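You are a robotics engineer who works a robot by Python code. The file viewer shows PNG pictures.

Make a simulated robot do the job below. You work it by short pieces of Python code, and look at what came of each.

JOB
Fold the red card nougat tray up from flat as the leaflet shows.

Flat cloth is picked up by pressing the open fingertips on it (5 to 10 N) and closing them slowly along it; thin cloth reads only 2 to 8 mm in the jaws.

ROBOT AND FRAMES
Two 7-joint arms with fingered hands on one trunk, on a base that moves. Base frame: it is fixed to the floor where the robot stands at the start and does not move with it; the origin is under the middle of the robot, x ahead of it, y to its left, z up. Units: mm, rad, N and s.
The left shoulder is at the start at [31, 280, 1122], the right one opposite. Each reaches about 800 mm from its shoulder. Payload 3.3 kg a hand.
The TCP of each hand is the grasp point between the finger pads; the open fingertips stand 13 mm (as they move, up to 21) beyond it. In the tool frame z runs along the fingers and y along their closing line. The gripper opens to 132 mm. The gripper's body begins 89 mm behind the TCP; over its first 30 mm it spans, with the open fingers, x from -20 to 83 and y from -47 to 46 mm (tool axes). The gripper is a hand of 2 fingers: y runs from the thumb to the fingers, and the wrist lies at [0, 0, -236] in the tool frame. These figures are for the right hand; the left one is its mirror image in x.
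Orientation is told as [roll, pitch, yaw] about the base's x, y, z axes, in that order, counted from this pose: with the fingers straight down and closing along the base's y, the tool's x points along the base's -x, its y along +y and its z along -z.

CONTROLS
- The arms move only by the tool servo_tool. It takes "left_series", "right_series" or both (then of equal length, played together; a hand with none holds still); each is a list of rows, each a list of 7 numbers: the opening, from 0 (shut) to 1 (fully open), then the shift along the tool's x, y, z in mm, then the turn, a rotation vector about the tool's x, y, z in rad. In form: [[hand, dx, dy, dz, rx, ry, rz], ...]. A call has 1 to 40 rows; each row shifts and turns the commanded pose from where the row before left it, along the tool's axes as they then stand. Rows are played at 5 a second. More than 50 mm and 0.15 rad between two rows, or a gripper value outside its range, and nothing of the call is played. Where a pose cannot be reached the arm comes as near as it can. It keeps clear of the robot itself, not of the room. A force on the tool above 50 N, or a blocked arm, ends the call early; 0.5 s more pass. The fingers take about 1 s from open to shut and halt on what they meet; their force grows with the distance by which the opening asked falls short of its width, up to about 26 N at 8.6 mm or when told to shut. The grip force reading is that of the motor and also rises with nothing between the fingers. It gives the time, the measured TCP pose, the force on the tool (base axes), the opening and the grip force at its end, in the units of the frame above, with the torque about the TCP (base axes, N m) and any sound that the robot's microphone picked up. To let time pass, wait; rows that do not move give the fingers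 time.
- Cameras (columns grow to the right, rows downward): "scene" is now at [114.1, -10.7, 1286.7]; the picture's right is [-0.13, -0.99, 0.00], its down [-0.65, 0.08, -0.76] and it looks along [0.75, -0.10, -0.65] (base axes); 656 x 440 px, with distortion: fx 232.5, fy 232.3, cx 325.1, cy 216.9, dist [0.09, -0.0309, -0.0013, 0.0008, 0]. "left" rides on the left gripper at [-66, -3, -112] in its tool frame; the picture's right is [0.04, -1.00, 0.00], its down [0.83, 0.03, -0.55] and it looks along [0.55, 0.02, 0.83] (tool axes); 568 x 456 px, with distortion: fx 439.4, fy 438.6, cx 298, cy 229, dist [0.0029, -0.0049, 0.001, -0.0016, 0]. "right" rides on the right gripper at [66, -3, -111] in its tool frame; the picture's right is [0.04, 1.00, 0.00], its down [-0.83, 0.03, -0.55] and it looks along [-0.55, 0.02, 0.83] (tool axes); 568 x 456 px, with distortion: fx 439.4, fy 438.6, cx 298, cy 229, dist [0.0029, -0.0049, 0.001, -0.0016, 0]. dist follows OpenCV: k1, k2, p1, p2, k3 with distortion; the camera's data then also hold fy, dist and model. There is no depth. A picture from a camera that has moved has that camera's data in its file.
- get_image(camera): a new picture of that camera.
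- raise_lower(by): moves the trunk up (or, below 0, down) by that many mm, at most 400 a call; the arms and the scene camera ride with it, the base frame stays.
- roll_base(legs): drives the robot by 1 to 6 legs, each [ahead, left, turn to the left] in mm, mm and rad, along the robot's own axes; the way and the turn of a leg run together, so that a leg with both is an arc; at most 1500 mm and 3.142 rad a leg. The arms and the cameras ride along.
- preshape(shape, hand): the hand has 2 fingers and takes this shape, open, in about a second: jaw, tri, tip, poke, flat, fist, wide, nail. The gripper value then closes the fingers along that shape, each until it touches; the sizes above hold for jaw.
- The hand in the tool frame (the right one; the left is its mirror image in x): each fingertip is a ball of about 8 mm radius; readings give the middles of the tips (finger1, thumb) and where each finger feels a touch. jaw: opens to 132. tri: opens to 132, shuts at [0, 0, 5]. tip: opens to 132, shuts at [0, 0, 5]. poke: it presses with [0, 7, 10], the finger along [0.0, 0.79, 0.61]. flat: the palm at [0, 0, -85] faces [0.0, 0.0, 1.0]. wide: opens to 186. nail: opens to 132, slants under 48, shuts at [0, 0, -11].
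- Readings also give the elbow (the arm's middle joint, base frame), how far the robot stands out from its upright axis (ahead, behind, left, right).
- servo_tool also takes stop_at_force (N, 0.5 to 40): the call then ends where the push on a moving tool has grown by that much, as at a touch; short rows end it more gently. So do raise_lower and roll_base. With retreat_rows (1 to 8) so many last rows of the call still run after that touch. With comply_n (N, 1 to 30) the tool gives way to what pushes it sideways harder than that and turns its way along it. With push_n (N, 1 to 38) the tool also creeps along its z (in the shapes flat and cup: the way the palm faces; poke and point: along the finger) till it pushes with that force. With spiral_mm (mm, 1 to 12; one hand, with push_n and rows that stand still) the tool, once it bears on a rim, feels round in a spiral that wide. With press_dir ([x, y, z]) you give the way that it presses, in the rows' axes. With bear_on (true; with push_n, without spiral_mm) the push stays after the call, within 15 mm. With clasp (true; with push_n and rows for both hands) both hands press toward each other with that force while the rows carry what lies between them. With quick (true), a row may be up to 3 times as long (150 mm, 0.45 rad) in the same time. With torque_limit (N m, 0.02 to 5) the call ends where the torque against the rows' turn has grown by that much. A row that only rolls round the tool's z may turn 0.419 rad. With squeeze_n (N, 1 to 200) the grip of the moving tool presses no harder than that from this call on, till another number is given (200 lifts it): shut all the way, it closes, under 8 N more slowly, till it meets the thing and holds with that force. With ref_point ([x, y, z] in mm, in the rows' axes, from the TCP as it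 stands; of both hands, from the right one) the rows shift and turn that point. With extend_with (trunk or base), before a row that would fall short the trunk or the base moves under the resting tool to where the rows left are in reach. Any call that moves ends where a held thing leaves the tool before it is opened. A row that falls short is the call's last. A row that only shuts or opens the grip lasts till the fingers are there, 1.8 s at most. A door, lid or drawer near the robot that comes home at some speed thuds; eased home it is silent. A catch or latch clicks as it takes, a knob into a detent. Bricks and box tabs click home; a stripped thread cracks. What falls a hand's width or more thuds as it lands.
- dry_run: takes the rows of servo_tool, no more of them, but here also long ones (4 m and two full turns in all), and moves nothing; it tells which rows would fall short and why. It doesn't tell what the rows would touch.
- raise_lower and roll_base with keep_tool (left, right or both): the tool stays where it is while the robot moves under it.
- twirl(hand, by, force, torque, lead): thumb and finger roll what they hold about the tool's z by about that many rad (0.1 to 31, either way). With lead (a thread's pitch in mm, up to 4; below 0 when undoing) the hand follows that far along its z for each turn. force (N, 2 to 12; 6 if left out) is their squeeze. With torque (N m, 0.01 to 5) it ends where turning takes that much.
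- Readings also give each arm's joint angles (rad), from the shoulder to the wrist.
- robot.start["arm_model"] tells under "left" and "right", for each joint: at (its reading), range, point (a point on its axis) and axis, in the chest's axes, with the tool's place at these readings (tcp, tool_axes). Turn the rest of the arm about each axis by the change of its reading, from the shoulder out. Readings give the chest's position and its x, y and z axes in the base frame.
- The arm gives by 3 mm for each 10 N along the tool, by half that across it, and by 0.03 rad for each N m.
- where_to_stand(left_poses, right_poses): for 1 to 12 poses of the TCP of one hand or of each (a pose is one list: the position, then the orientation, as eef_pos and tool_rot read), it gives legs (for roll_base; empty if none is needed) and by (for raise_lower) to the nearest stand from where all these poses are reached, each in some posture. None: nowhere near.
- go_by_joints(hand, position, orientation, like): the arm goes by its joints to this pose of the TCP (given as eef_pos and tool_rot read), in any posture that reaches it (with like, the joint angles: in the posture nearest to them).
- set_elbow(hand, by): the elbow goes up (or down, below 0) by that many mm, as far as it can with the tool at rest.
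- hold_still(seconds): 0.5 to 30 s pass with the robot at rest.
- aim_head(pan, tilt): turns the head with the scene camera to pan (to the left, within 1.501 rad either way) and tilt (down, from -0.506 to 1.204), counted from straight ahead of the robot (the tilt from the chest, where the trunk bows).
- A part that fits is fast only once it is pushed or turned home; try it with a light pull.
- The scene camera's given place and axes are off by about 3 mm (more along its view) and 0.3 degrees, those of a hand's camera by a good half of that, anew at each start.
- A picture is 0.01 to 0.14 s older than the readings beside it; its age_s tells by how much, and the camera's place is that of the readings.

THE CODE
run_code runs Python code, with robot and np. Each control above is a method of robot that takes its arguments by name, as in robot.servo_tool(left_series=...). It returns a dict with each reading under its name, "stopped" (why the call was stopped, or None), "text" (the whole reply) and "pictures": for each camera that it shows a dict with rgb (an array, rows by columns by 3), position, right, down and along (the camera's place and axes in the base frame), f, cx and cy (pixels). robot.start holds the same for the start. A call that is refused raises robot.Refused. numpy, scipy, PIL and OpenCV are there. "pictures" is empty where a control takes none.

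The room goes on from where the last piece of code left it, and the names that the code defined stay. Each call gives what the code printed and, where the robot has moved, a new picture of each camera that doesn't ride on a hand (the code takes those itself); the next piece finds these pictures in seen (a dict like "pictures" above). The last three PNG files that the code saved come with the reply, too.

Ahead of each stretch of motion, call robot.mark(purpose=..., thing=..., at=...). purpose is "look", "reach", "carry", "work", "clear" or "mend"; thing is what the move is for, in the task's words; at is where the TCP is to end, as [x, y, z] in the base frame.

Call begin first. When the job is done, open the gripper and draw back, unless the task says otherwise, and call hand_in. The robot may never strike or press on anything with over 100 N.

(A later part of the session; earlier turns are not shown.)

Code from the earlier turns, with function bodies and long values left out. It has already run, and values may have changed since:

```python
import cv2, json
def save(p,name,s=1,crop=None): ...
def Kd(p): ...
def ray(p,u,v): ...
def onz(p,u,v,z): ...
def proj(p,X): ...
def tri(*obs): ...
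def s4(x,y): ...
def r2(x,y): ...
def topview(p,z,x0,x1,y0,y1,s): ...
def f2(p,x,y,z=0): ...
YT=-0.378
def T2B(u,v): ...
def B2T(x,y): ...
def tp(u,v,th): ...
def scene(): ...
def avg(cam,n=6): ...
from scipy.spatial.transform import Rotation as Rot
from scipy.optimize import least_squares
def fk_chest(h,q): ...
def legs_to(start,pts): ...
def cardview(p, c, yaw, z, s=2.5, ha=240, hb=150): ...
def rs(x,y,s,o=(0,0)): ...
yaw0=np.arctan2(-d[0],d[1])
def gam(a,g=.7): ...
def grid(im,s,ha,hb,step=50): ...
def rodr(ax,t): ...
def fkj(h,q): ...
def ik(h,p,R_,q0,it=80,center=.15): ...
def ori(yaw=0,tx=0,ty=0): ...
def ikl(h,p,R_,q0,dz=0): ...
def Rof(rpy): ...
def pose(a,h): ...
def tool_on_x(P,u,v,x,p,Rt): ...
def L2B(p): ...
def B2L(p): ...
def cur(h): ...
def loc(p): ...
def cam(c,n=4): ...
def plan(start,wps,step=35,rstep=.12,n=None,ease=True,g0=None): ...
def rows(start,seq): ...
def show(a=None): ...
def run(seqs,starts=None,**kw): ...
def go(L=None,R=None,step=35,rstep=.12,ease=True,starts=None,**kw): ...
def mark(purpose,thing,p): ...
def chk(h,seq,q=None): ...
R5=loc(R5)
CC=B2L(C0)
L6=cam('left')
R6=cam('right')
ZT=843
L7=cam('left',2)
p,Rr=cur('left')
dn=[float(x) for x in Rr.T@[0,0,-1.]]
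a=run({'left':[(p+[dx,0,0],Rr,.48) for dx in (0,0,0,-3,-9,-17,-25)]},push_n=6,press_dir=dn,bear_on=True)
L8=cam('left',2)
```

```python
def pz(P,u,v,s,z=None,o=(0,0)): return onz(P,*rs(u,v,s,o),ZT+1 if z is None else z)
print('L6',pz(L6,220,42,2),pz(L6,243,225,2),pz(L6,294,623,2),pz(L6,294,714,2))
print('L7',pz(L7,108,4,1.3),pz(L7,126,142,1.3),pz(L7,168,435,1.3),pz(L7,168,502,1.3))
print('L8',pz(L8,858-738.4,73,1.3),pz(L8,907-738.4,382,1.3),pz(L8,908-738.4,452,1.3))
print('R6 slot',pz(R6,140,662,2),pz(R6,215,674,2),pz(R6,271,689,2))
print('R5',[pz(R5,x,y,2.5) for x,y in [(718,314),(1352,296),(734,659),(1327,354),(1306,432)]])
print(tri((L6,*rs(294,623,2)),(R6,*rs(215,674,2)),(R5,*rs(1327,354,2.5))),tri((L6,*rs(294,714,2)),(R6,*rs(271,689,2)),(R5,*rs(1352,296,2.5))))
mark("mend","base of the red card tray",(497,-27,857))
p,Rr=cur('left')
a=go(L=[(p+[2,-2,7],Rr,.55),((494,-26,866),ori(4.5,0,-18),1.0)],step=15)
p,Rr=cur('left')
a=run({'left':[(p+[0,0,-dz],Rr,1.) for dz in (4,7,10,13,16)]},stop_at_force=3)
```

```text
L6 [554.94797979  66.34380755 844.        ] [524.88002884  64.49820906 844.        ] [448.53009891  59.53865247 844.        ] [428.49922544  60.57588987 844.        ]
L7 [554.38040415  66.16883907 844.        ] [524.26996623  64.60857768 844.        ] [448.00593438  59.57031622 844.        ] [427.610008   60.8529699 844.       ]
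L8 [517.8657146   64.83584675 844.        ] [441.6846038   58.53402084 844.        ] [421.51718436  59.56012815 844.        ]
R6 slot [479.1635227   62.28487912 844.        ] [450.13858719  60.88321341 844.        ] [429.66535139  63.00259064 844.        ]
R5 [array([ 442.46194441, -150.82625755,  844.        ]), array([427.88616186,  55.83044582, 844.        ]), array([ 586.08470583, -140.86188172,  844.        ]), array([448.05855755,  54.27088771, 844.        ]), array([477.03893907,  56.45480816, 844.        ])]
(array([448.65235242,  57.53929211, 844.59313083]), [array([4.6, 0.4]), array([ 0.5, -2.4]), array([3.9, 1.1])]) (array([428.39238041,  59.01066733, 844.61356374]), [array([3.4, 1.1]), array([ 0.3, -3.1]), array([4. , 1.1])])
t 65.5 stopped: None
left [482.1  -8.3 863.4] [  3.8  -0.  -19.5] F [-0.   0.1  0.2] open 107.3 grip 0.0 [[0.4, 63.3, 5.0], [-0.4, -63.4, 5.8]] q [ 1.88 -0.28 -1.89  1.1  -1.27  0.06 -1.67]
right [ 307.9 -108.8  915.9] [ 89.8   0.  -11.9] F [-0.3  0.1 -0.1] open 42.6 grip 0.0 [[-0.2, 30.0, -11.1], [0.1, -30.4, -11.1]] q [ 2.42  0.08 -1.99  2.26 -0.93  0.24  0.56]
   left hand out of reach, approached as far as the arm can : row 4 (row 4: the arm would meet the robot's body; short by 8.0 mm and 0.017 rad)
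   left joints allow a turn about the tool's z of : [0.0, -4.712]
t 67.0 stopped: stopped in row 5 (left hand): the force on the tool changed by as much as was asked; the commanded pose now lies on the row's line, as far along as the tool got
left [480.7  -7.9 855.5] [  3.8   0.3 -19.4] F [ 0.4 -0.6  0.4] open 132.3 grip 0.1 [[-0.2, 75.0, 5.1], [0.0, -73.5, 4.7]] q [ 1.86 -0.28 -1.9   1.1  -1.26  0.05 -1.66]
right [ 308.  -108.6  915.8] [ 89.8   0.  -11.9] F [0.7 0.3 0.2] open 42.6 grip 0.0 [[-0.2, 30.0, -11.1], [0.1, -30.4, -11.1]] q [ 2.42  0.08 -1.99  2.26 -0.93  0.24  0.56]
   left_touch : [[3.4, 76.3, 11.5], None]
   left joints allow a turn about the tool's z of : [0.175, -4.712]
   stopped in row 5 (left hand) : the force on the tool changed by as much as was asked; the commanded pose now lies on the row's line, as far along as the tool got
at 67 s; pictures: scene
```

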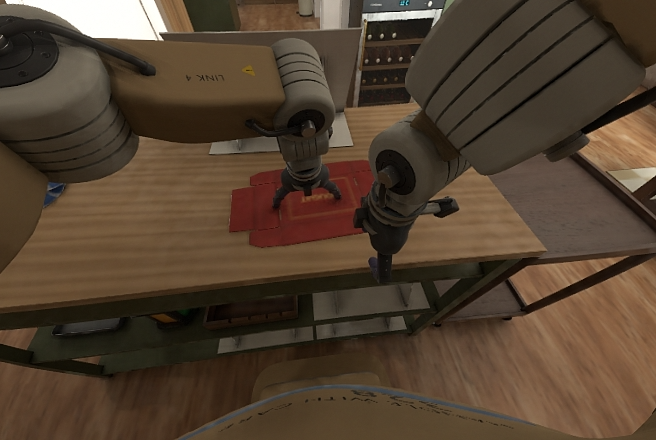

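```python
ZT=842
def dry(seqs,starts=None):
    r=robot.dry_run(**{h+'_series':rows((starts or {}).get(h) or cur(h),s) for h,s in seqs.items()});print('DRY',r['text']);return r
mark("carry","red card blank to the table's edge",(377,-2,856))
p,Rr=cur('left');L9=cam('left',2)
seq=[(p,Rr,1.)]*2+plan((p,Rr),[((377,-2,p[2]),ori(-0.5,0.5,-12),1.)],step=12,g0=1.)
r=dry({'left':seq})
dn=[float(x) for x in Rr.T@[0,0,-1.]]
if 'short' not in r['text']:
    a=run({'left':seq},push_n=8,press_dir=dn,bear_on=True)
L10=cam('left');R10=cam('right')
save(np.hstack([gam(L9['rgb']),gam(L10['rgb'])]),'l.png',1.3);save(gam(R10['rgb']),'r.png',2)
```

```text
DRY every row is in reach
left fingertips at the last pose, as now bent (base frame): [[642.0, 205.0, 850.0], [586.0, 67.0, 850.0]]
t 70.3 stopped: None
left [379.   -2.1 853.9] [ -0.4   0.2 -12.5] F [ 2.  -0.7  7.4] open 130.7 grip 0.1 [[0.5, 72.0, 6.1], [0.3, -74.7, 5.5]] q [ 1.87 -0.2  -1.75  1.54 -1.39  0.04 -1.41]
right [ 307.9 -108.8  915.9] [ 89.8   0.  -11.9] F [0.2 0.1 0.1] open 42.6 grip 0.1 [[-0.2, 30.0, -11.1], [0.1, -30.4, -11.1]] q [ 2.42  0.08 -1.99  2.26 -0.93  0.24  0.56]
   left_still pressing with : 8
   left_touch : [[4.2, 78.2, 11.8], [4.0, -78.6, 11.2]]
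   left joints allow a turn about the tool's z of : [1.571, -4.363]
at 70 s; pictures: scene, l.png, r.png
```

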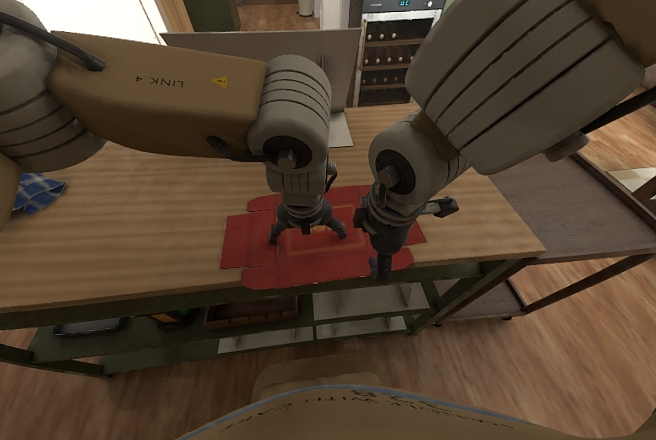

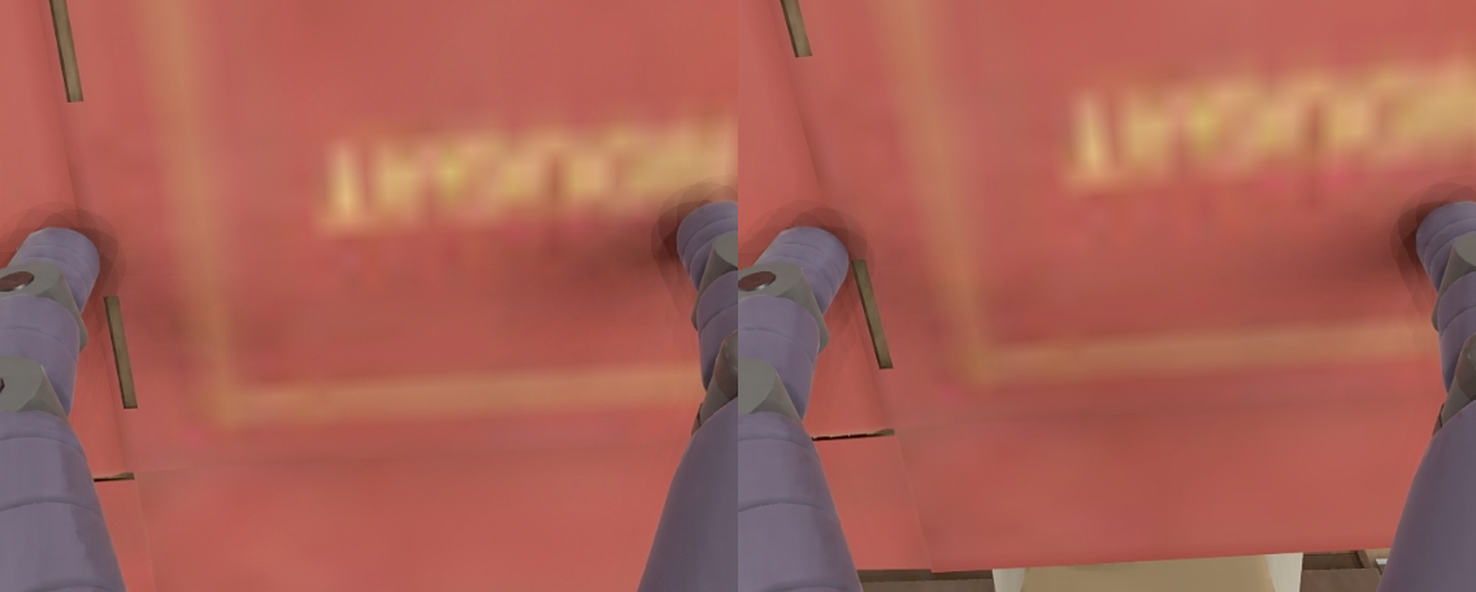

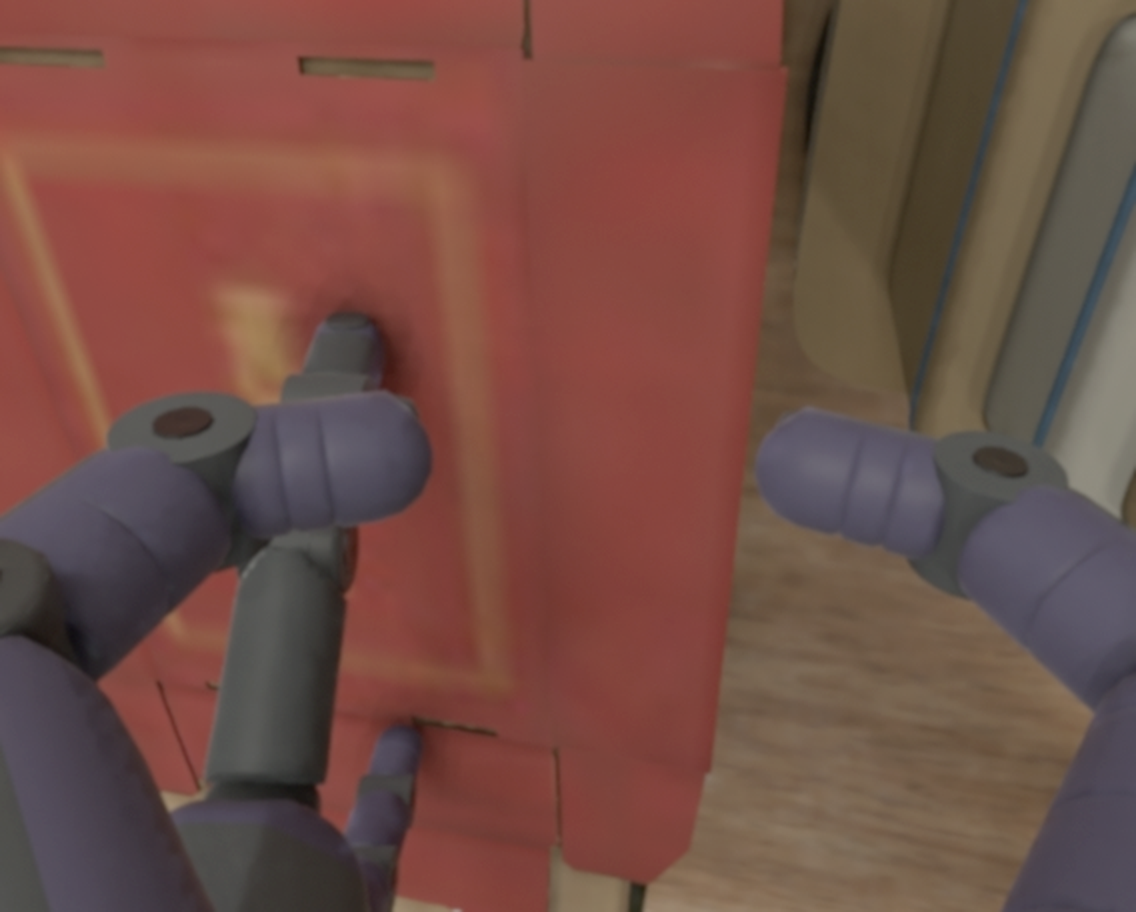

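```python
ZC=843.3
print('R10 edge',[pz(R10,x,y,2,ZC).round(1) for x,y in [(786,68),(710,772)]],'crease',[pz(R10,x,y,2,ZC).round(1) for x,y in [(527,57),(556,748),(160,682)]],'slots',[pz(R10,x,y,2,ZC).round(1) for x,y in [(435,70),(300,66),(103,59)]])
print('L10',[pz(L10,x-738.4,y,1.3,ZC).round(1) for x,y in [(803,56),(885,368),(894,432),(932,572),(1360,550)]])
print('table edge',pz(R10,632,884,2,ZT))
S10=cam('scene');save(gam(S10['rgb']),'a.png',5,(210,170,440,300))
```

```text
R10 edge [array([ 286.9, -144.1,  843.3]), array([279.4,  62.6, 843.3])] crease [array([ 337.4, -142.6,  843.3]), array([329.7,  65.7, 843.3]), array([474.8,  72.3, 843.3])] slots [array([ 356.8, -138.8,  843.3]), array([ 386.7, -137.6,  843.3]), array([ 433.4, -135.8,  843.3])]
L10 [array([426.6,  64.6, 843.3]), array([349.9,  61.8, 843.3]), array([329.9,  63.3, 843.3]), array([278.7,  61.2, 843.3]), array([282.7, -69.9, 843.3])]
table edge [300.55569386 135.55073978 842.        ]
at 70 s; pictures: a.png
```

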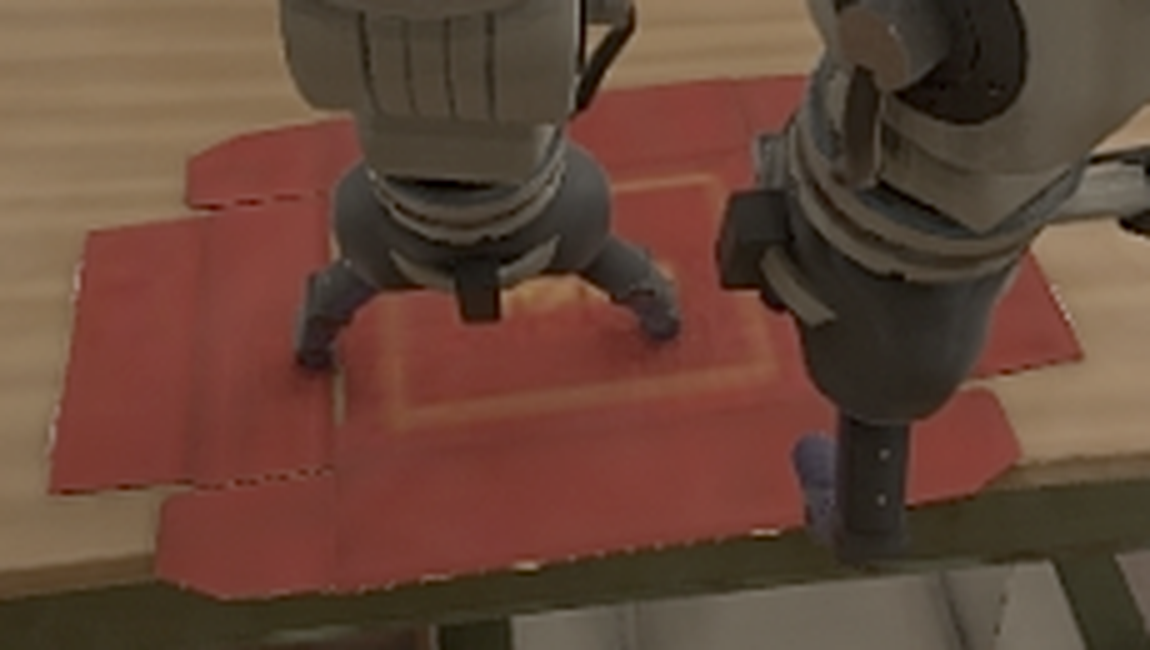

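```python
mark("carry","red card blank to the table's edge",(362,-2,855))
p,Rr=cur('left')
seq=plan((p,Rr),[((361,-2,p[2]+.3),ori(-1.5,0.2,-3),1.)],step=6,rstep=.05,g0=1.)
r=dry({'left':seq})
dn=[float(x) for x in Rr.T@[0,0,-1.]]
if 'short' not in r['text']:
    a=run({'left':seq},push_n=10,press_dir=dn,bear_on=True)
L10=cam('left');R10=cam('right')
save(gam(L10['rgb']),'l.png',2);save(gam(R10['rgb']),'r.png',2)
```

```text
DRY every row is in reach
left fingertips at the last pose, as now bent (base frame): [[624.0, 209.0, 846.0], [567.0, 74.0, 847.0]]
t 71.8 stopped: None
left [361.8  -2.3 853.2] [-1.2 -0.2 -2.8] F [3.  0.4 6.9] open 131.2 grip 0.0 [[-0.1, 74.7, 4.4], [0.5, -75.3, 4.1]] q [ 1.85 -0.19 -1.73  1.43 -1.4   0.2  -1.54]
right [ 307.9 -108.8  915.9] [ 89.8   0.  -11.9] F [ 0.1 -0.2 -0.2] open 42.6 grip 0.0 [[-0.2, 30.0, -11.1], [0.1, -30.4, -11.1]] q [ 2.42  0.08 -1.99  2.26 -0.93  0.24  0.56]
   left_still pressing with : 10
   left_touch : [[0.3, 76.0, 10.7], [1.1, -75.5, 10.3]]
   left joints allow a turn about the tool's z of : [1.571, -4.538]
at 72 s; pictures: scene, l.png, r.png
```

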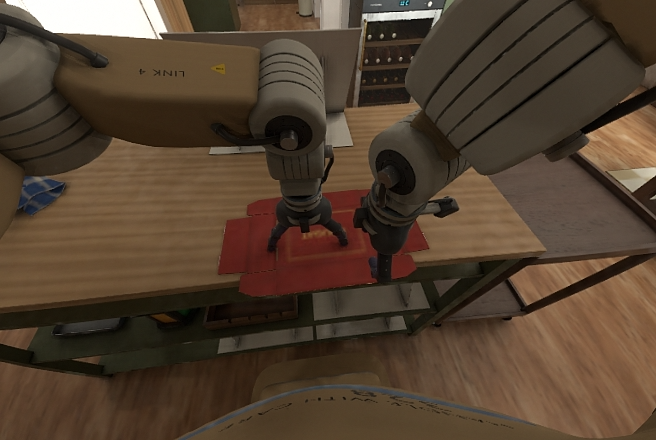

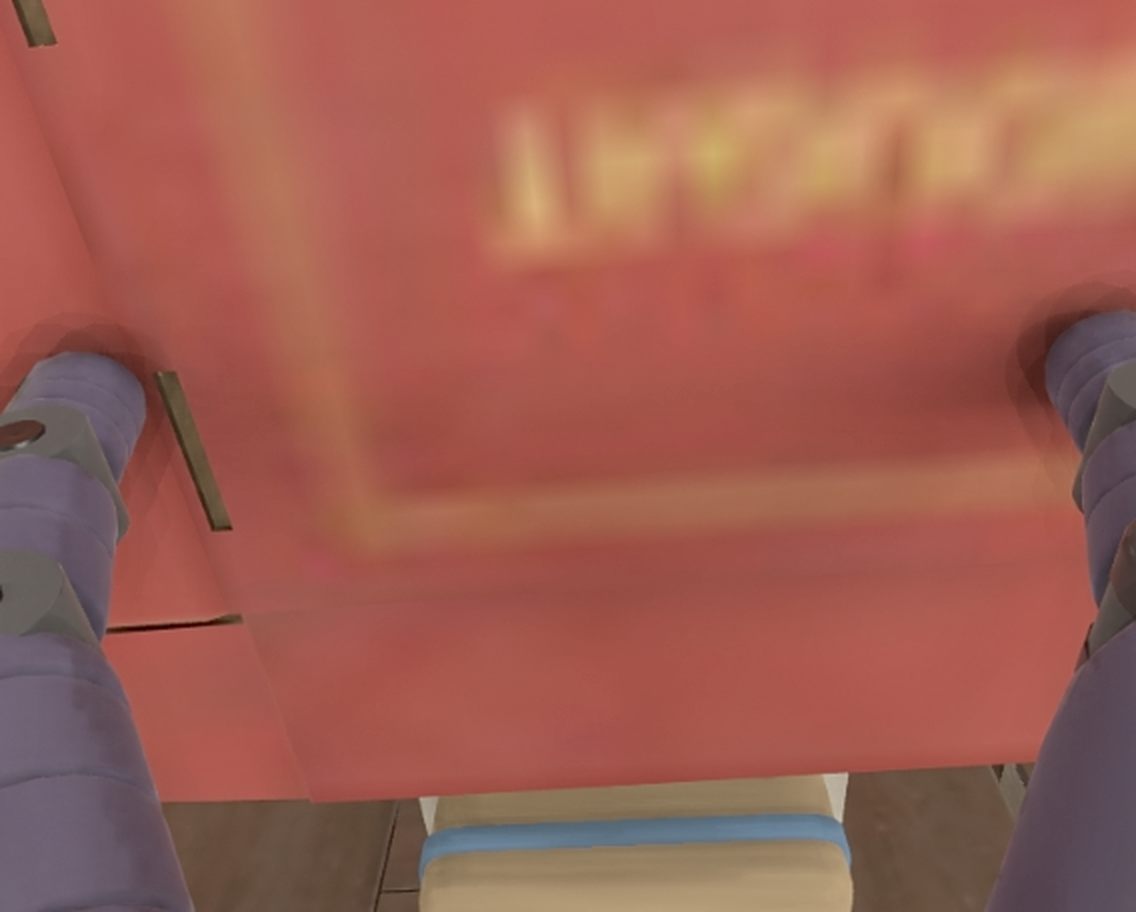

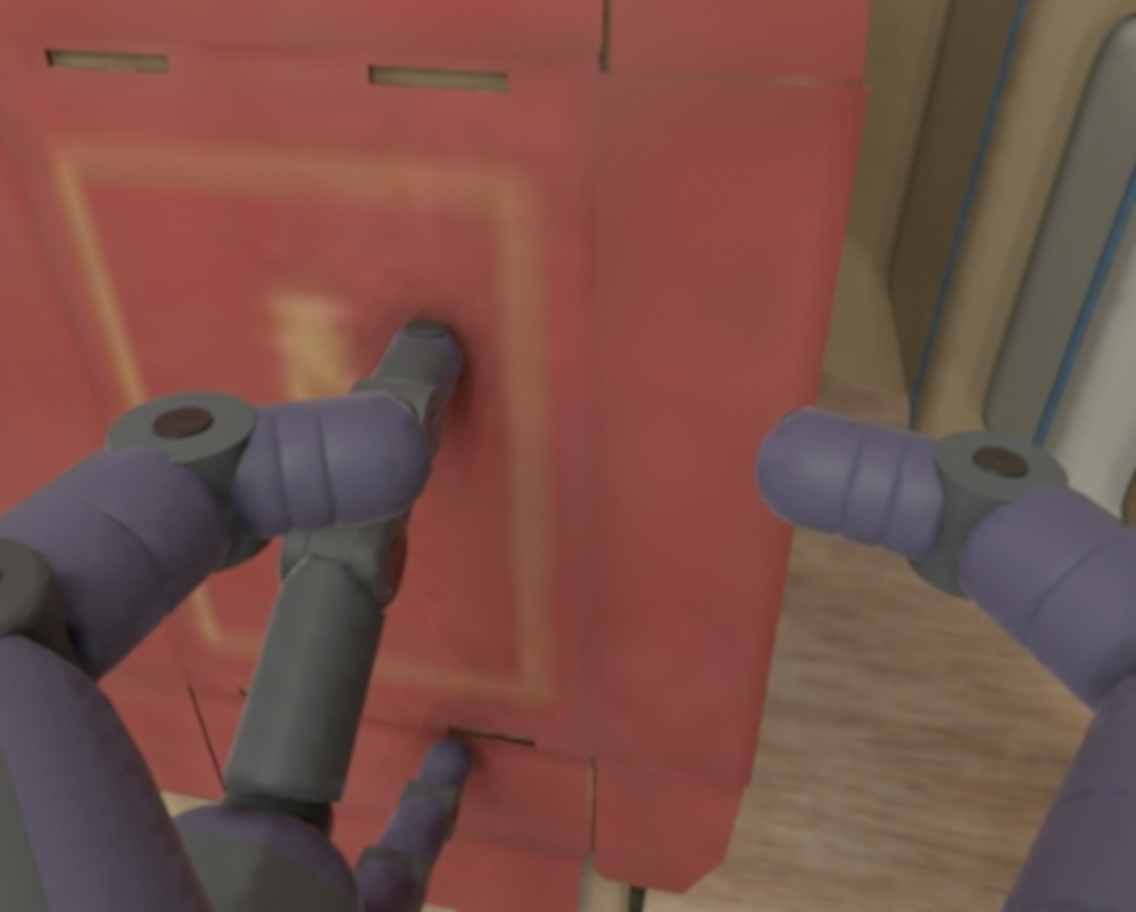

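```python
pts=[pz(R10,x,y,2,ZC) for x,y in [(604,71),(594,758),(191,688),(868,88),(750,783),(509,83),(369,75),(170,64),(47,59)]];print(np.round(pts,1))
print('L10',[pz(L10,x,y,2,ZC).round(1) for x,y in [(42,46),(167,372),(223,529),(243,619),(311,803),(1030,762)]])
CA,CB,CH=104.,72.5,50.5;EO,ES,EI=53.5,5.5,48.5
def panels(ang):
    g=lambda k:np.radians(ang.get(k,0));out={}
    out['base']=np.array([[-CB,-CA,0],[-CB,CA,0],[CB,CA,0],[CB,-CA,0]],float)
    for w,sb in(('N',-1),('F',1)):
        t=g(w);up=np.array([sb*np.cos(t),0,np.sin(t)]);nin=np.array([-sb*np.sin(t),0,np.cos(t)]);o=np.array([sb*CB,0,0]);ea=np.array([0,1.,0])
        out[w]=np.array([o-CA*ea,o+CA*ea,o+CA*ea+CH*up,o-CA*ea+CH*up])
        for e,sa in(('L',1),('R',-1)):
            f=g(w+e);d=sa*ea*np.cos(f)+nin*np.sin(f)
            out[w+e]=np.array([o+sa*CA*ea+s*d+h*up for s,h in[(0,1),(61,1),(66,6),(66,33),(43,46),(0,49)]])
    for e,sa in(('L',1),('R',-1)):
        o=np.array([0,sa*CA,0.]);eb=np.array([1.,0,0]);t=0
        for k,l,w0,w1 in(('O',EO,CB-1,CB-1),('S',ES,68,68),('I',EI,68,65.5)):
            t+=g(k+e);d=np.array([0,sa*np.cos(t),np.sin(t)])
            out[k+e]=np.array([o-w0*eb,o+w0*eb,o+l*d+w1*eb,o+l*d-w1*eb]);o=o+l*d
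        for sb in(-1,1):
            out['T'+e+str(sb)]=np.array([o+sb*27*eb,o+sb*50*eb,o+sb*50*eb+3*d,o+sb*27*eb+3*d])
            out['slot'+e+str(sb)]=np.array([[sb*23.4,sa*98.7,0],[sb*53.5,sa*98.7,0],[sb*53.5,sa*102,0],[sb*23.4,sa*102,0]])
    return out
CARD=dict(x=390.,y=-37.,yaw=1.0);ANG={}
def C2L(q,c=None):
    c=c or CARD;return np.array(q,float)@Rot.from_euler('z',c['yaw'],degrees=True).as_matrix().T+[c['x'],c['y'],ZC]
def L2C(q,c=None):
    c=c or CARD;return (np.array(q,float)-[c['x'],c['y'],ZC])@Rot.from_euler('z',c['yaw'],degrees=True).as_matrix()
def over(P,s=2,ang=None,c=None,crop=None,g=.7):
    im=cv2.resize(gam(P['rgb'],g),None,fx=s,fy=s,interpolation=cv2.INTER_CUBIC)
    for k,poly in panels(ANG if ang is None else ang).items():
        X=C2L(poly,c)
        for i in range(len(X)):
            seg=np.linspace(X[i],X[(i+1)%len(X)],9);cz=(seg-P['position'])@P['along']
            seg=seg[(cz>20)&(cz>.45*np.linalg.norm(seg-P['position'],axis=1))]
            if len(seg)>1: cv2.polylines(im,[(((proj(P,seg)+.5)*s-.5)*16).astype('i4')],False,(0,255,255),1,cv2.LINE_AA,4)
    if crop: im=im[int(crop[1]*s):int(crop[3]*s),int(crop[0]*s):int(crop[2]*s)]
    return im
def fitcard(obs,free=(),ang=None):
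    "obs: (P,u,v,s,panel,index)"
    ang=dict(ANG if ang is None else ang)
    def f(x):
        c=dict(x=x[0],y=x[1],yaw=x[2]);an=dict(ang,**dict(zip(free,x[3:])));pn=panels(an)
        return np.concatenate([proj(P,C2L(pn[k][i],c))[0]-rs(u,v,s) for P,u,v,s,k,i in obs]+[.01*(x[:3]-[CARD['x'],CARD['y'],CARD['yaw']])])
    r=least_squares(f,[CARD['x'],CARD['y'],CARD['yaw']]+[ang.get(k,0) for k in free]);print('fit',r.x.round(1),'res',r.fun[:-3].round(1))
    return dict(x=r.x[0],y=r.x[1],yaw=r.x[2]),dict(ang,**dict(zip(free,r.x[3:])))
CARD,_=fitcard([(R10,604,71,2,'base',0),(R10,594,758,2,'base',1),(R10,191,688,2,'base',2),(R10,868,88,2,'N',3),(R10,750,783,2,'N',2),(L10,243,619,2,'base',1),(L10,311,803,2,'N',2)])
save(over(R10),'r.png');save(over(R5,2.5,c=dict(x=507.3,y=-43,yaw=3.9)),'a.png')
```

```text
[[ 321.9 -141.1  843.3]
 [ 317.    67.   843.3]
 [ 462.7   72.1  843.3]
 [ 271.4 -141.7  843.3]
 [ 266.7   64.1  843.3]
 [ 341.3 -137.5  843.3]
 [ 371.5 -136.9  843.3]
 [ 417.3 -135.9  843.3]
 [ 447.7 -134.9  843.3]]
L10 [array([414.3,  64.3, 843.3]), array([368.3,  62.6, 843.3]), array([338.6,  62.1, 843.3]), array([318.5,  64.1, 843.3]), array([267.4,  63.1, 843.3]), array([270.9, -87.1, 843.3])]
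fit [392.1 -36.2   1.3] res [-0.4 -2.3 -0.3 -1.  -0.1 -2.5  0.3 -4.1 -0.1  0.7 -4.3  3.  -3.6  1.3]
at 72 s; pictures: r.png, a.png
```

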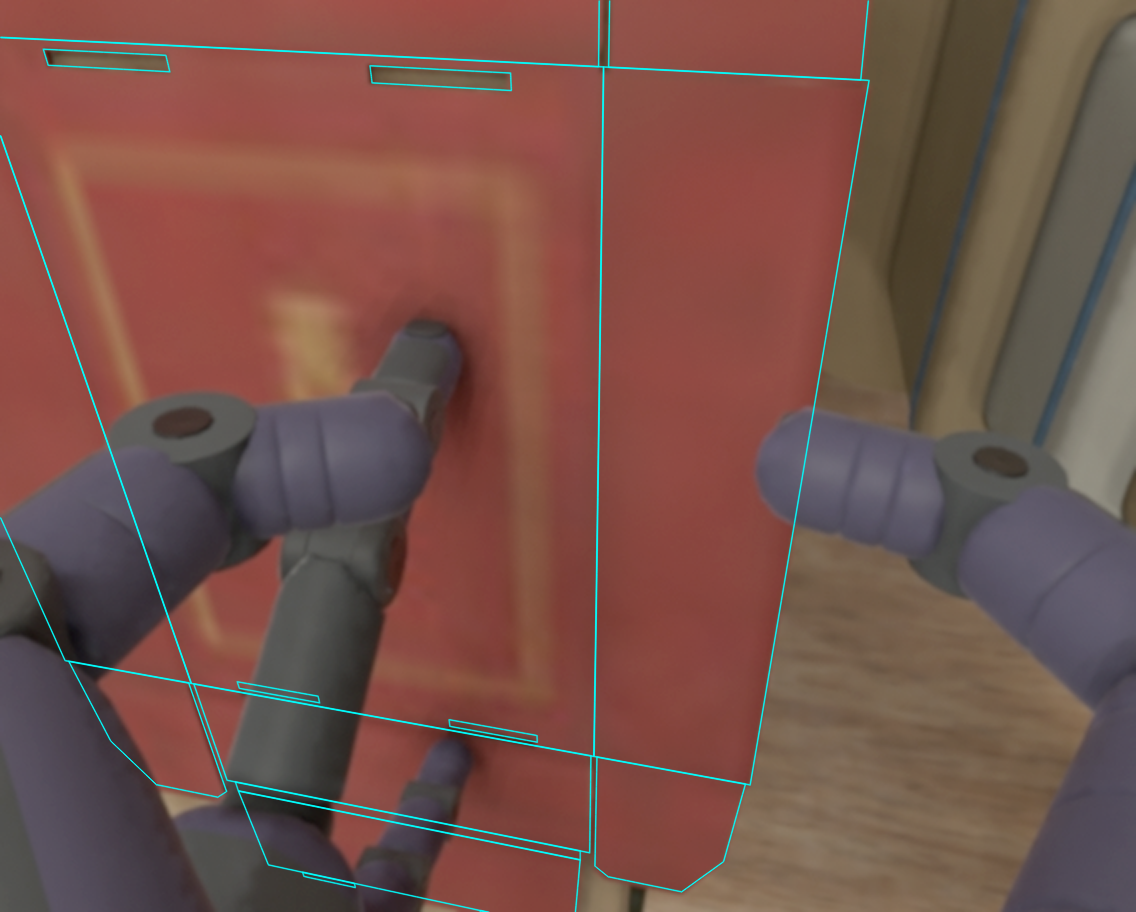

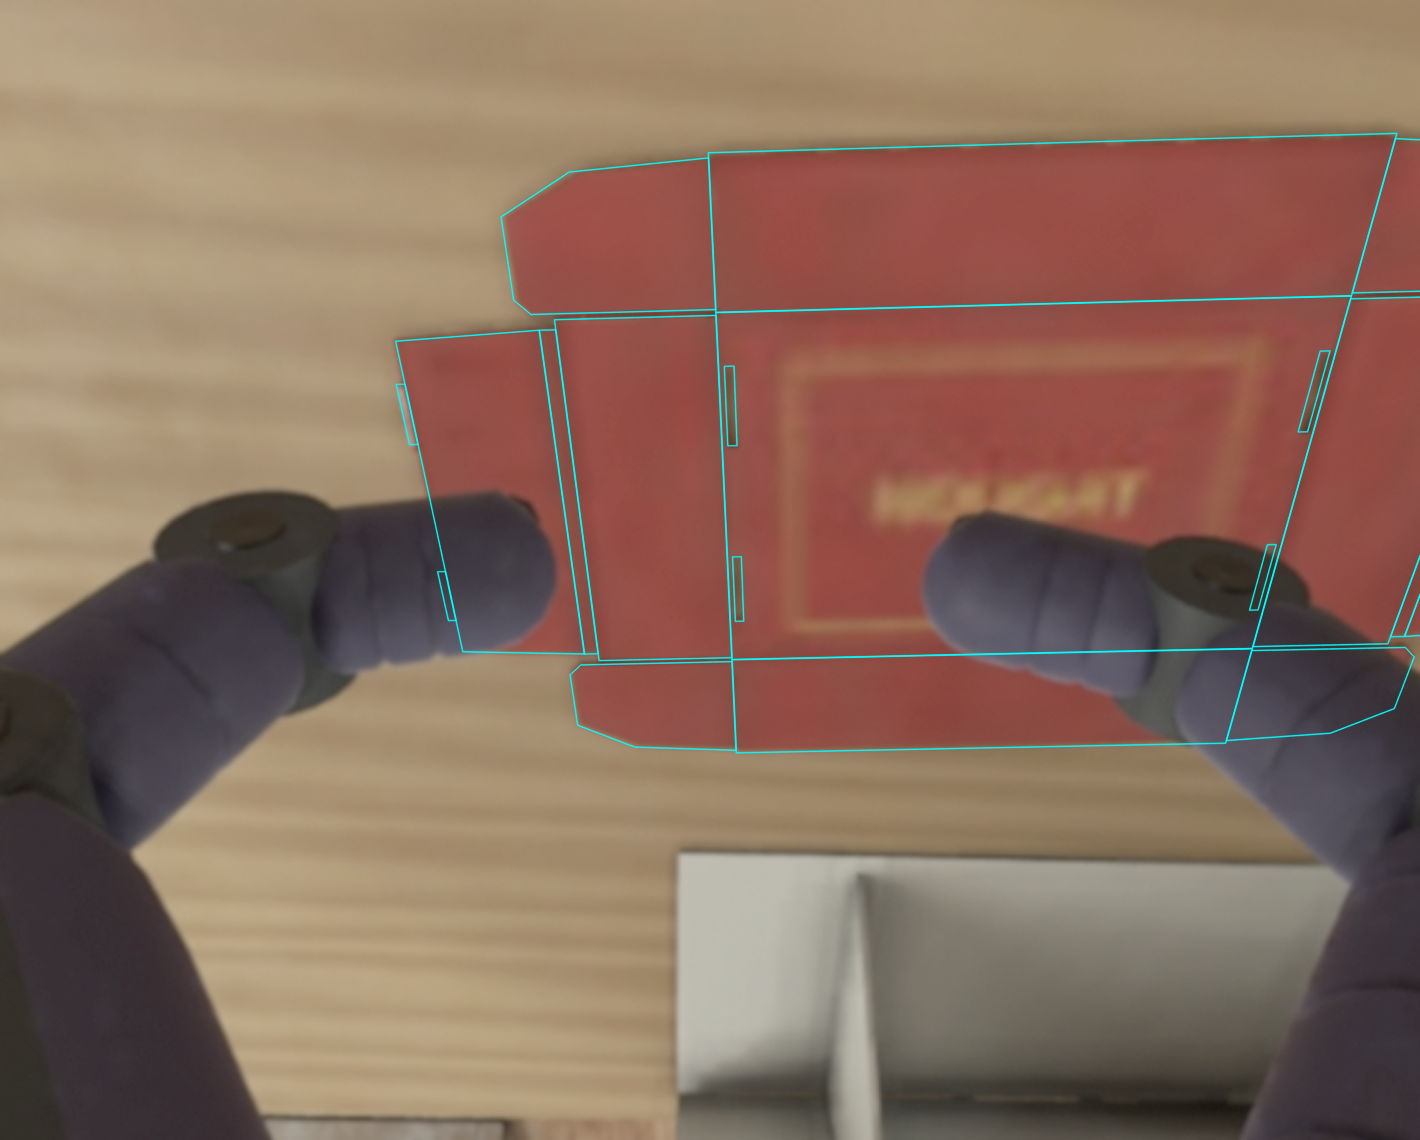

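```python
def tcp_for(ballL,R_,tip): return np.array(ballL)-R_@np.array(tip,float)
def cori(yaw,tx,ty): return Rot.from_euler('z',CARD['yaw'],degrees=True).as_matrix()@ori(yaw,tx,ty)
F1=np.array([0,30.,-11.1]);TH=np.array([0,-30.4,-11.1])
def wallball(sb,th,rho,a_,off=9.8):
    t=np.radians(th);return C2L([sb*(CB+rho*np.cos(t)+off*np.sin(t)),a_,rho*np.sin(t)-off*np.cos(t)])
aw=-80;g=.34
def W(ball,R_,tip=F1,g=.34): return (tcp_for(ball,R_,tip),R_,g)
R24=cori(90,0,-24)
s1=plan(cur('right'),[W(C2L([-137,aw,35]),cori(90,0,-19)),W(C2L([-137,aw,0]),R24),W(C2L([-130,aw,-11]),R24),W(C2L([-115,aw,-11]),R24)],step=14,rstep=.06,g0=g)
wp=[W(wallball(-1,th,rho,aw),cori(90,tx,ty)) for th,rho,tx,ty in [(10,42,0,-23),(25,41,0,-21),(45,39,1,-18),(65,38,3,-15),(90,37,5,-12),(115,37,7,-10)]]
s2=plan(s1[-1][:2],wp,step=9,rstep=.05,g0=g)
print(len(s1),len(s2))
r=dry({'right':s1+s2})
if 'every row is in reach' in r['text']:
    mark("reach","near long wall",s1[-1][0]);a=run({'right':s1})
    Rq=cam('right',2);save(over(Rq),'r.png')
```

```text
11 12
DRY right hand would fall short: row 7 (row 7: the arm would meet the robot's body; short by 5.0 mm and 0.017 rad; another posture of the arm reaches the last pose; with extend_with the robot looks for a place from which the rows are in reach)
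right fingertips at the last pose, as now bent (base frame): [[522.0, 49.0, 881.0], [578.0, 28.0, 891.0]]
at 72 s; pictures: scene
```

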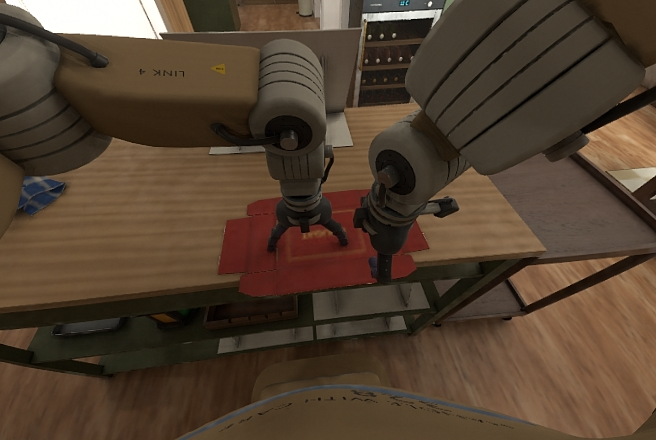

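```python
def near_path(ty0,tx0,yw,b0=-134.5,zlow=-10):
    Rl=cori(yw,tx0,ty0)
    s1=plan(cur('right'),[W(C2L([b0-1,aw,35]),cori(yw,tx0,ty0+5)),W(C2L([b0,aw,2]),Rl),W(C2L([b0+5,aw,zlow]),Rl),W(C2L([-115,aw,zlow-.5]),Rl)],step=14,rstep=.06,g0=g)
    wp=[W(wallball(-1,th,rho,aw),cori(yw,max(tx,tx0),max(ty,ty0))) for th,rho,tx,ty in [(10,42,0,-22),(25,41,0,-20),(45,39,1,-17),(65,38,3,-14),(90,37,5,-12),(115,37,7,-10)]]
    s2=plan(s1[-1][:2],wp,step=9,rstep=.05,g0=g)
    p,R_=s1[-1][:2];print(ty0,tx0,yw,'inner tip',L2C(p+R_@TH).round(1))
    return s1,s2
for v in [(-22.5,0,90),(-22.5,5,90),(-22.5,8,80),(-21,0,90),(-21,5,90)]:
    s1,s2=near_path(*v);r=dry({'right':s1+s2})
```

```text
-22.5 0 90 inner tip [-59.2 -80.   12.6]
DRY every row is in reach
right fingertips at the last pose, as now bent (base frame): [[522.0, 49.0, 880.0], [579.0, 28.0, 891.0]]
-22.5 5 90 inner tip [-59.2 -80.   12.6]
DRY every row is in reach
right fingertips at the last pose, as now bent (base frame): [[522.0, 49.0, 880.0], [578.0, 28.0, 891.0]]
-22.5 8 80 inner tip [-59.5 -90.4  10.9]
DRY right hand would fall short: row 6, 8 (row 6: joint 4 at its end (1 is at the shoulder); short by 9.0 mm and 0.035 rad; another posture of the arm reaches the last pose; with extend_with the robot looks for a place from which the rows are in reach)
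right fingertips at the last pose, as now bent (base frame): [[522.0, 49.0, 880.0], [574.0, 18.0, 889.0]]
-21 0 90 inner tip [-58.6 -80.   11.1]
DRY every row is in reach
right fingertips at the last pose, as now bent (base frame): [[522.0, 49.0, 880.0], [578.0, 28.0, 891.0]]
-21 5 90 inner tip [-58.6 -80.   11.1]
DRY every row is in reach
right fingertips at the last pose, as now bent (base frame): [[522.0, 49.0, 881.0], [579.0, 28.0, 891.0]]
at 72 s; pictures: scene
```

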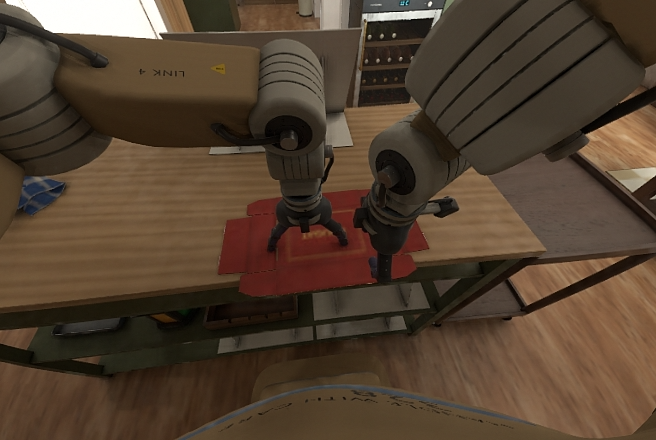

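```python
s1,s2=near_path(-22.5,2,90)
mark("reach","near long wall",s1[-1][0]);a=run({'right':s1})
p,R_=cur('right');print('ball',L2C(p+R_@np.array(a['right_fingertips'][0])).round(1),L2C(p+R_@np.array(a['right_fingertips'][1])).round(1))
Rq=cam('right',2);save(over(Rq),'r.png')
```

```text
-22.5 2 90 inner tip [-59.2 -80.   12.6]
t 74.5 stopped: None
left [361.2  -2.  853.5] [-1.2 -0.3 -2.8] F [1.  2.1 8.8] open 131.8 grip 0.1 [[-0.2, 74.5, 5.4], [0.7, -74.6, 5.3]] q [ 1.85 -0.19 -1.73  1.43 -1.4   0.2  -1.54]
right [ 310.1 -116.5  833.6] [ 91.4   2.4 -22.5] F [-0.5 -0.3  0.2] open 42.8 grip 0.1 [[-0.2, 30.0, -11.1], [0.1, -30.4, -11.1]] q [ 2.21 -0.11 -2.16  2.41 -0.97 -0.32  0.76]
   left_still pressing with : 10
   left_touch : [[2.0, 75.8, 10.7], [0.4, -75.2, 12.4]]
   right joints allow a turn about the tool's z of : [2.094, -3.665]
ball [-115.9  -78.6  -10.9] [-60.1 -78.8  12.2]
at 74 s; pictures: scene, r.png
```

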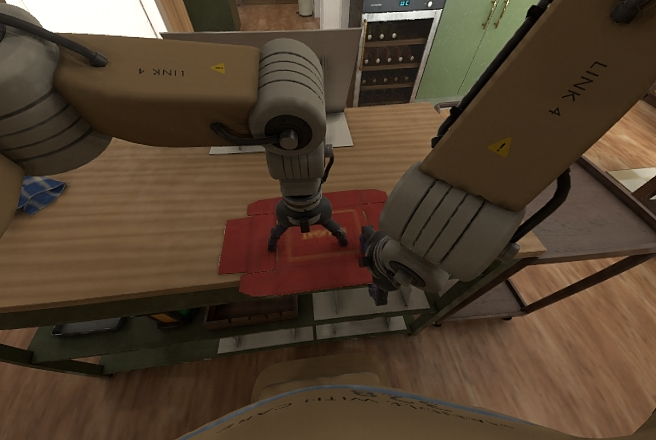

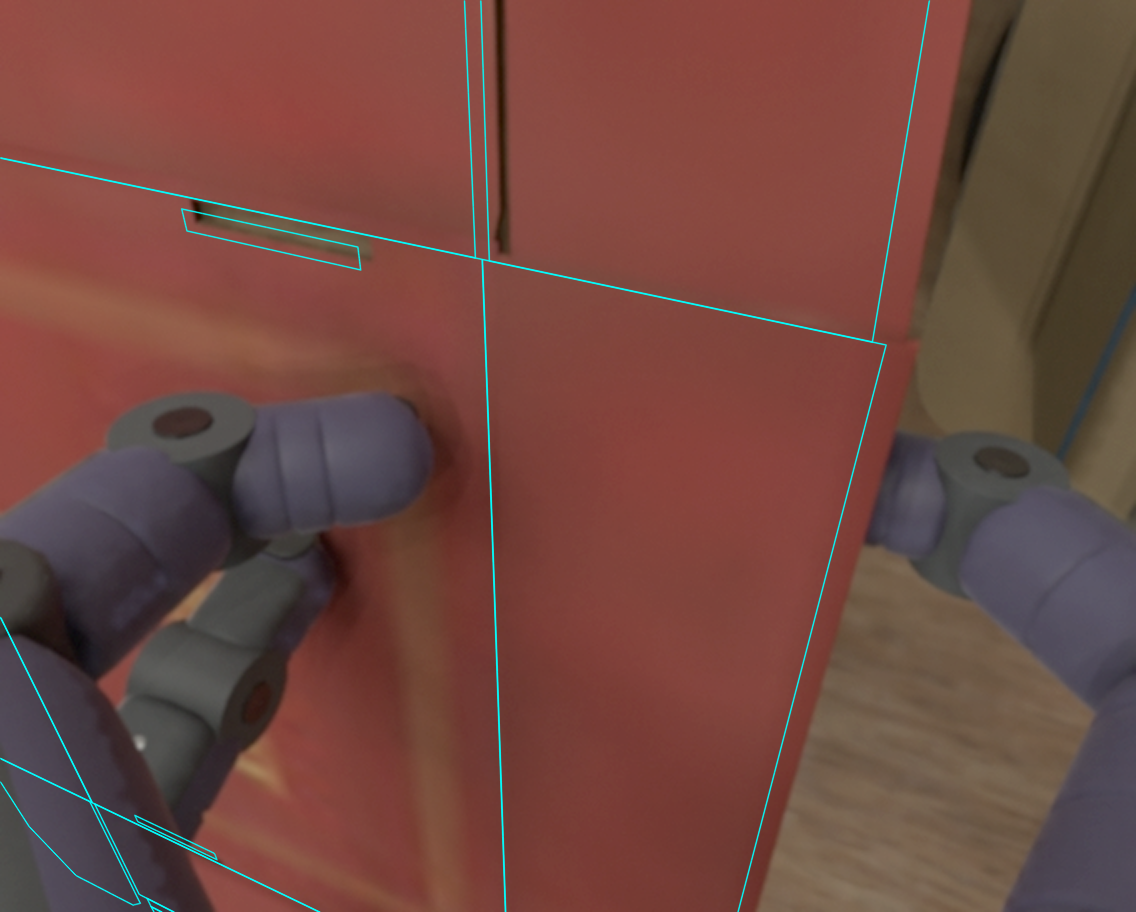

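```python
mark("work","fold the near long wall up",s2[-1][0])
a=run({'right':s2+[s2[-1]]*2},stop_at_force=10)
Rq=cam('right',2);Lq=cam('left',2);save(over(Rq,ang={'N':115}),'r.png');save(over(Lq,ang={'N':115}),'l.png')
```

```text
t 78.3 stopped: None
left [361.3  -2.5 853.6] [-1.  -0.1 -2.9] F [2.2 2.  9. ] open 131.9 grip 0.0 [[-0.2, 74.5, 5.4], [-0.2, -74.1, 5.0]] q [ 1.86 -0.19 -1.73  1.43 -1.4   0.2  -1.53]
right [ 358.7 -117.   876.2] [91.4  7.2 -9.7] F [-3.8 -0.1 -0.4] open 42.9 grip 0.1 [[-0.2, 30.0, -11.1], [0.1, -30.4, -11.1]] q [ 2.24  0.23 -2.13  2.12 -0.85  0.12  0.22]
   left_mean force : [1.67, -0.75, 8.68]
   left_still pressing with : 10
   left_touch : [[0.9, 75.3, 10.7], [1.1, -75.0, 11.2]]
   right_mean force : [-2.81, 1.68, -0.26]
   right_touch : [[5.0, 26.4, -3.6], None]
   right joints allow a turn about the tool's z of : [2.793, -3.316]
at 78 s; pictures: scene, r.png, l.png
```

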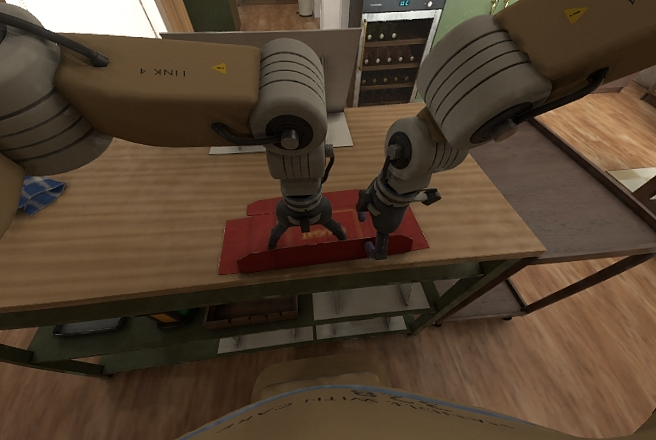

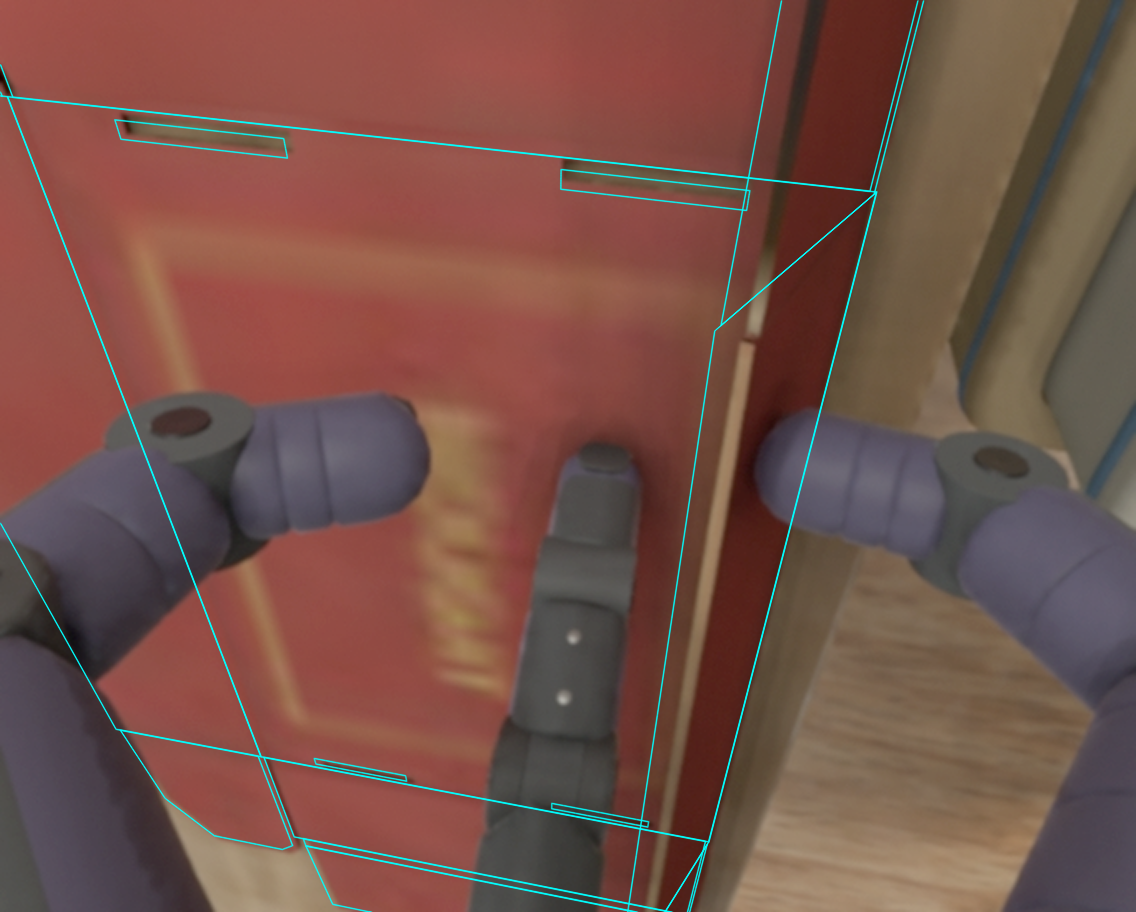

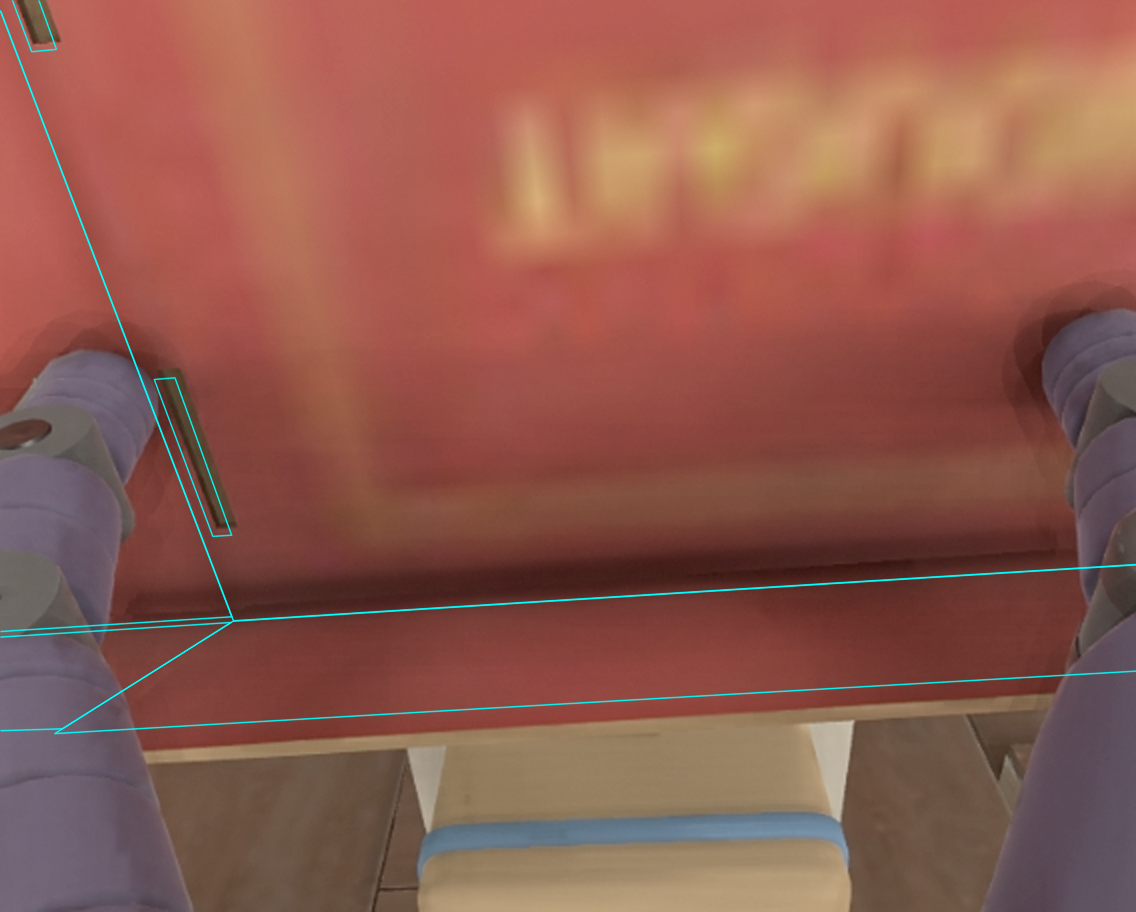

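```python
def angle_from(P,u,v,s,key,edge,ang=None,lo=-20,hi=200,show_=True):
    "angle of a crease for which the given panel edge passes through the pixel"
    base=dict(ANG if ang is None else ang);o,r=ray(P,*rs(u,v,s));best=[]
    ts=np.arange(lo,hi,.5);ds=[]
    for t in ts:
        poly=C2L(panels(dict(base,**{key:t}))[edge[0]]);A_,B_=poly[edge[1]],poly[edge[2]]
        n=np.cross(r,B_-A_);ds.append((A_-o)@n/np.linalg.norm(n))
    ds=np.array(ds);i=np.where(ds[:-1]*ds[1:]<0)[0]
    return ts[i]
print(angle_from(Rq,745,350,2,'N',('N',2,3)),angle_from(Lq,600,735,2,'N',('N',2,3)))
mark("clear","near long wall",W(wallball(-1,72,37,aw),cori(90,5,-12))[0])
a=go(R=[W(wallball(-1,95,37,aw),cori(90,6,-11)),W(wallball(-1,72,37,aw),cori(90,5,-12))],step=9)
Rq=cam('right',2);Lq=cam('left',2);save(over(Rq,ang={'N':80}),'r.png');save(over(Lq,ang={'N':80}),'l.png')
```

```text
[110.] [-14.  109.5]
t 79.6 stopped: None
left [361.3  -2.1 853.6] [-1.   0.  -2.9] F [ 2.4 -0.1 10. ] open 131.7 grip 0.0 [[-0.4, 74.2, 6.0], [0.4, -75.0, 5.4]] q [ 1.86 -0.19 -1.73  1.43 -1.4   0.2  -1.54]
right [ 332.8 -114.9  869.7] [ 91.3   5.6 -12. ] F [-1.1 -0.3  0.6] open 42.1 grip 0.1 [[-0.2, 30.0, -11.1], [0.1, -30.4, -11.1]] q [ 2.26  0.17 -2.12  2.24 -0.86  0.03  0.38]
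   left_still pressing with : 10
   left_touch : [[2.0, 76.8, 12.1], [0.8, -75.6, 10.8]]
   right_touch : [[0.0, 22.7, -12.1], None]
   right joints allow a turn about the tool's z of : [2.618, -3.316]
at 80 s; pictures: scene, r.png, l.png
```

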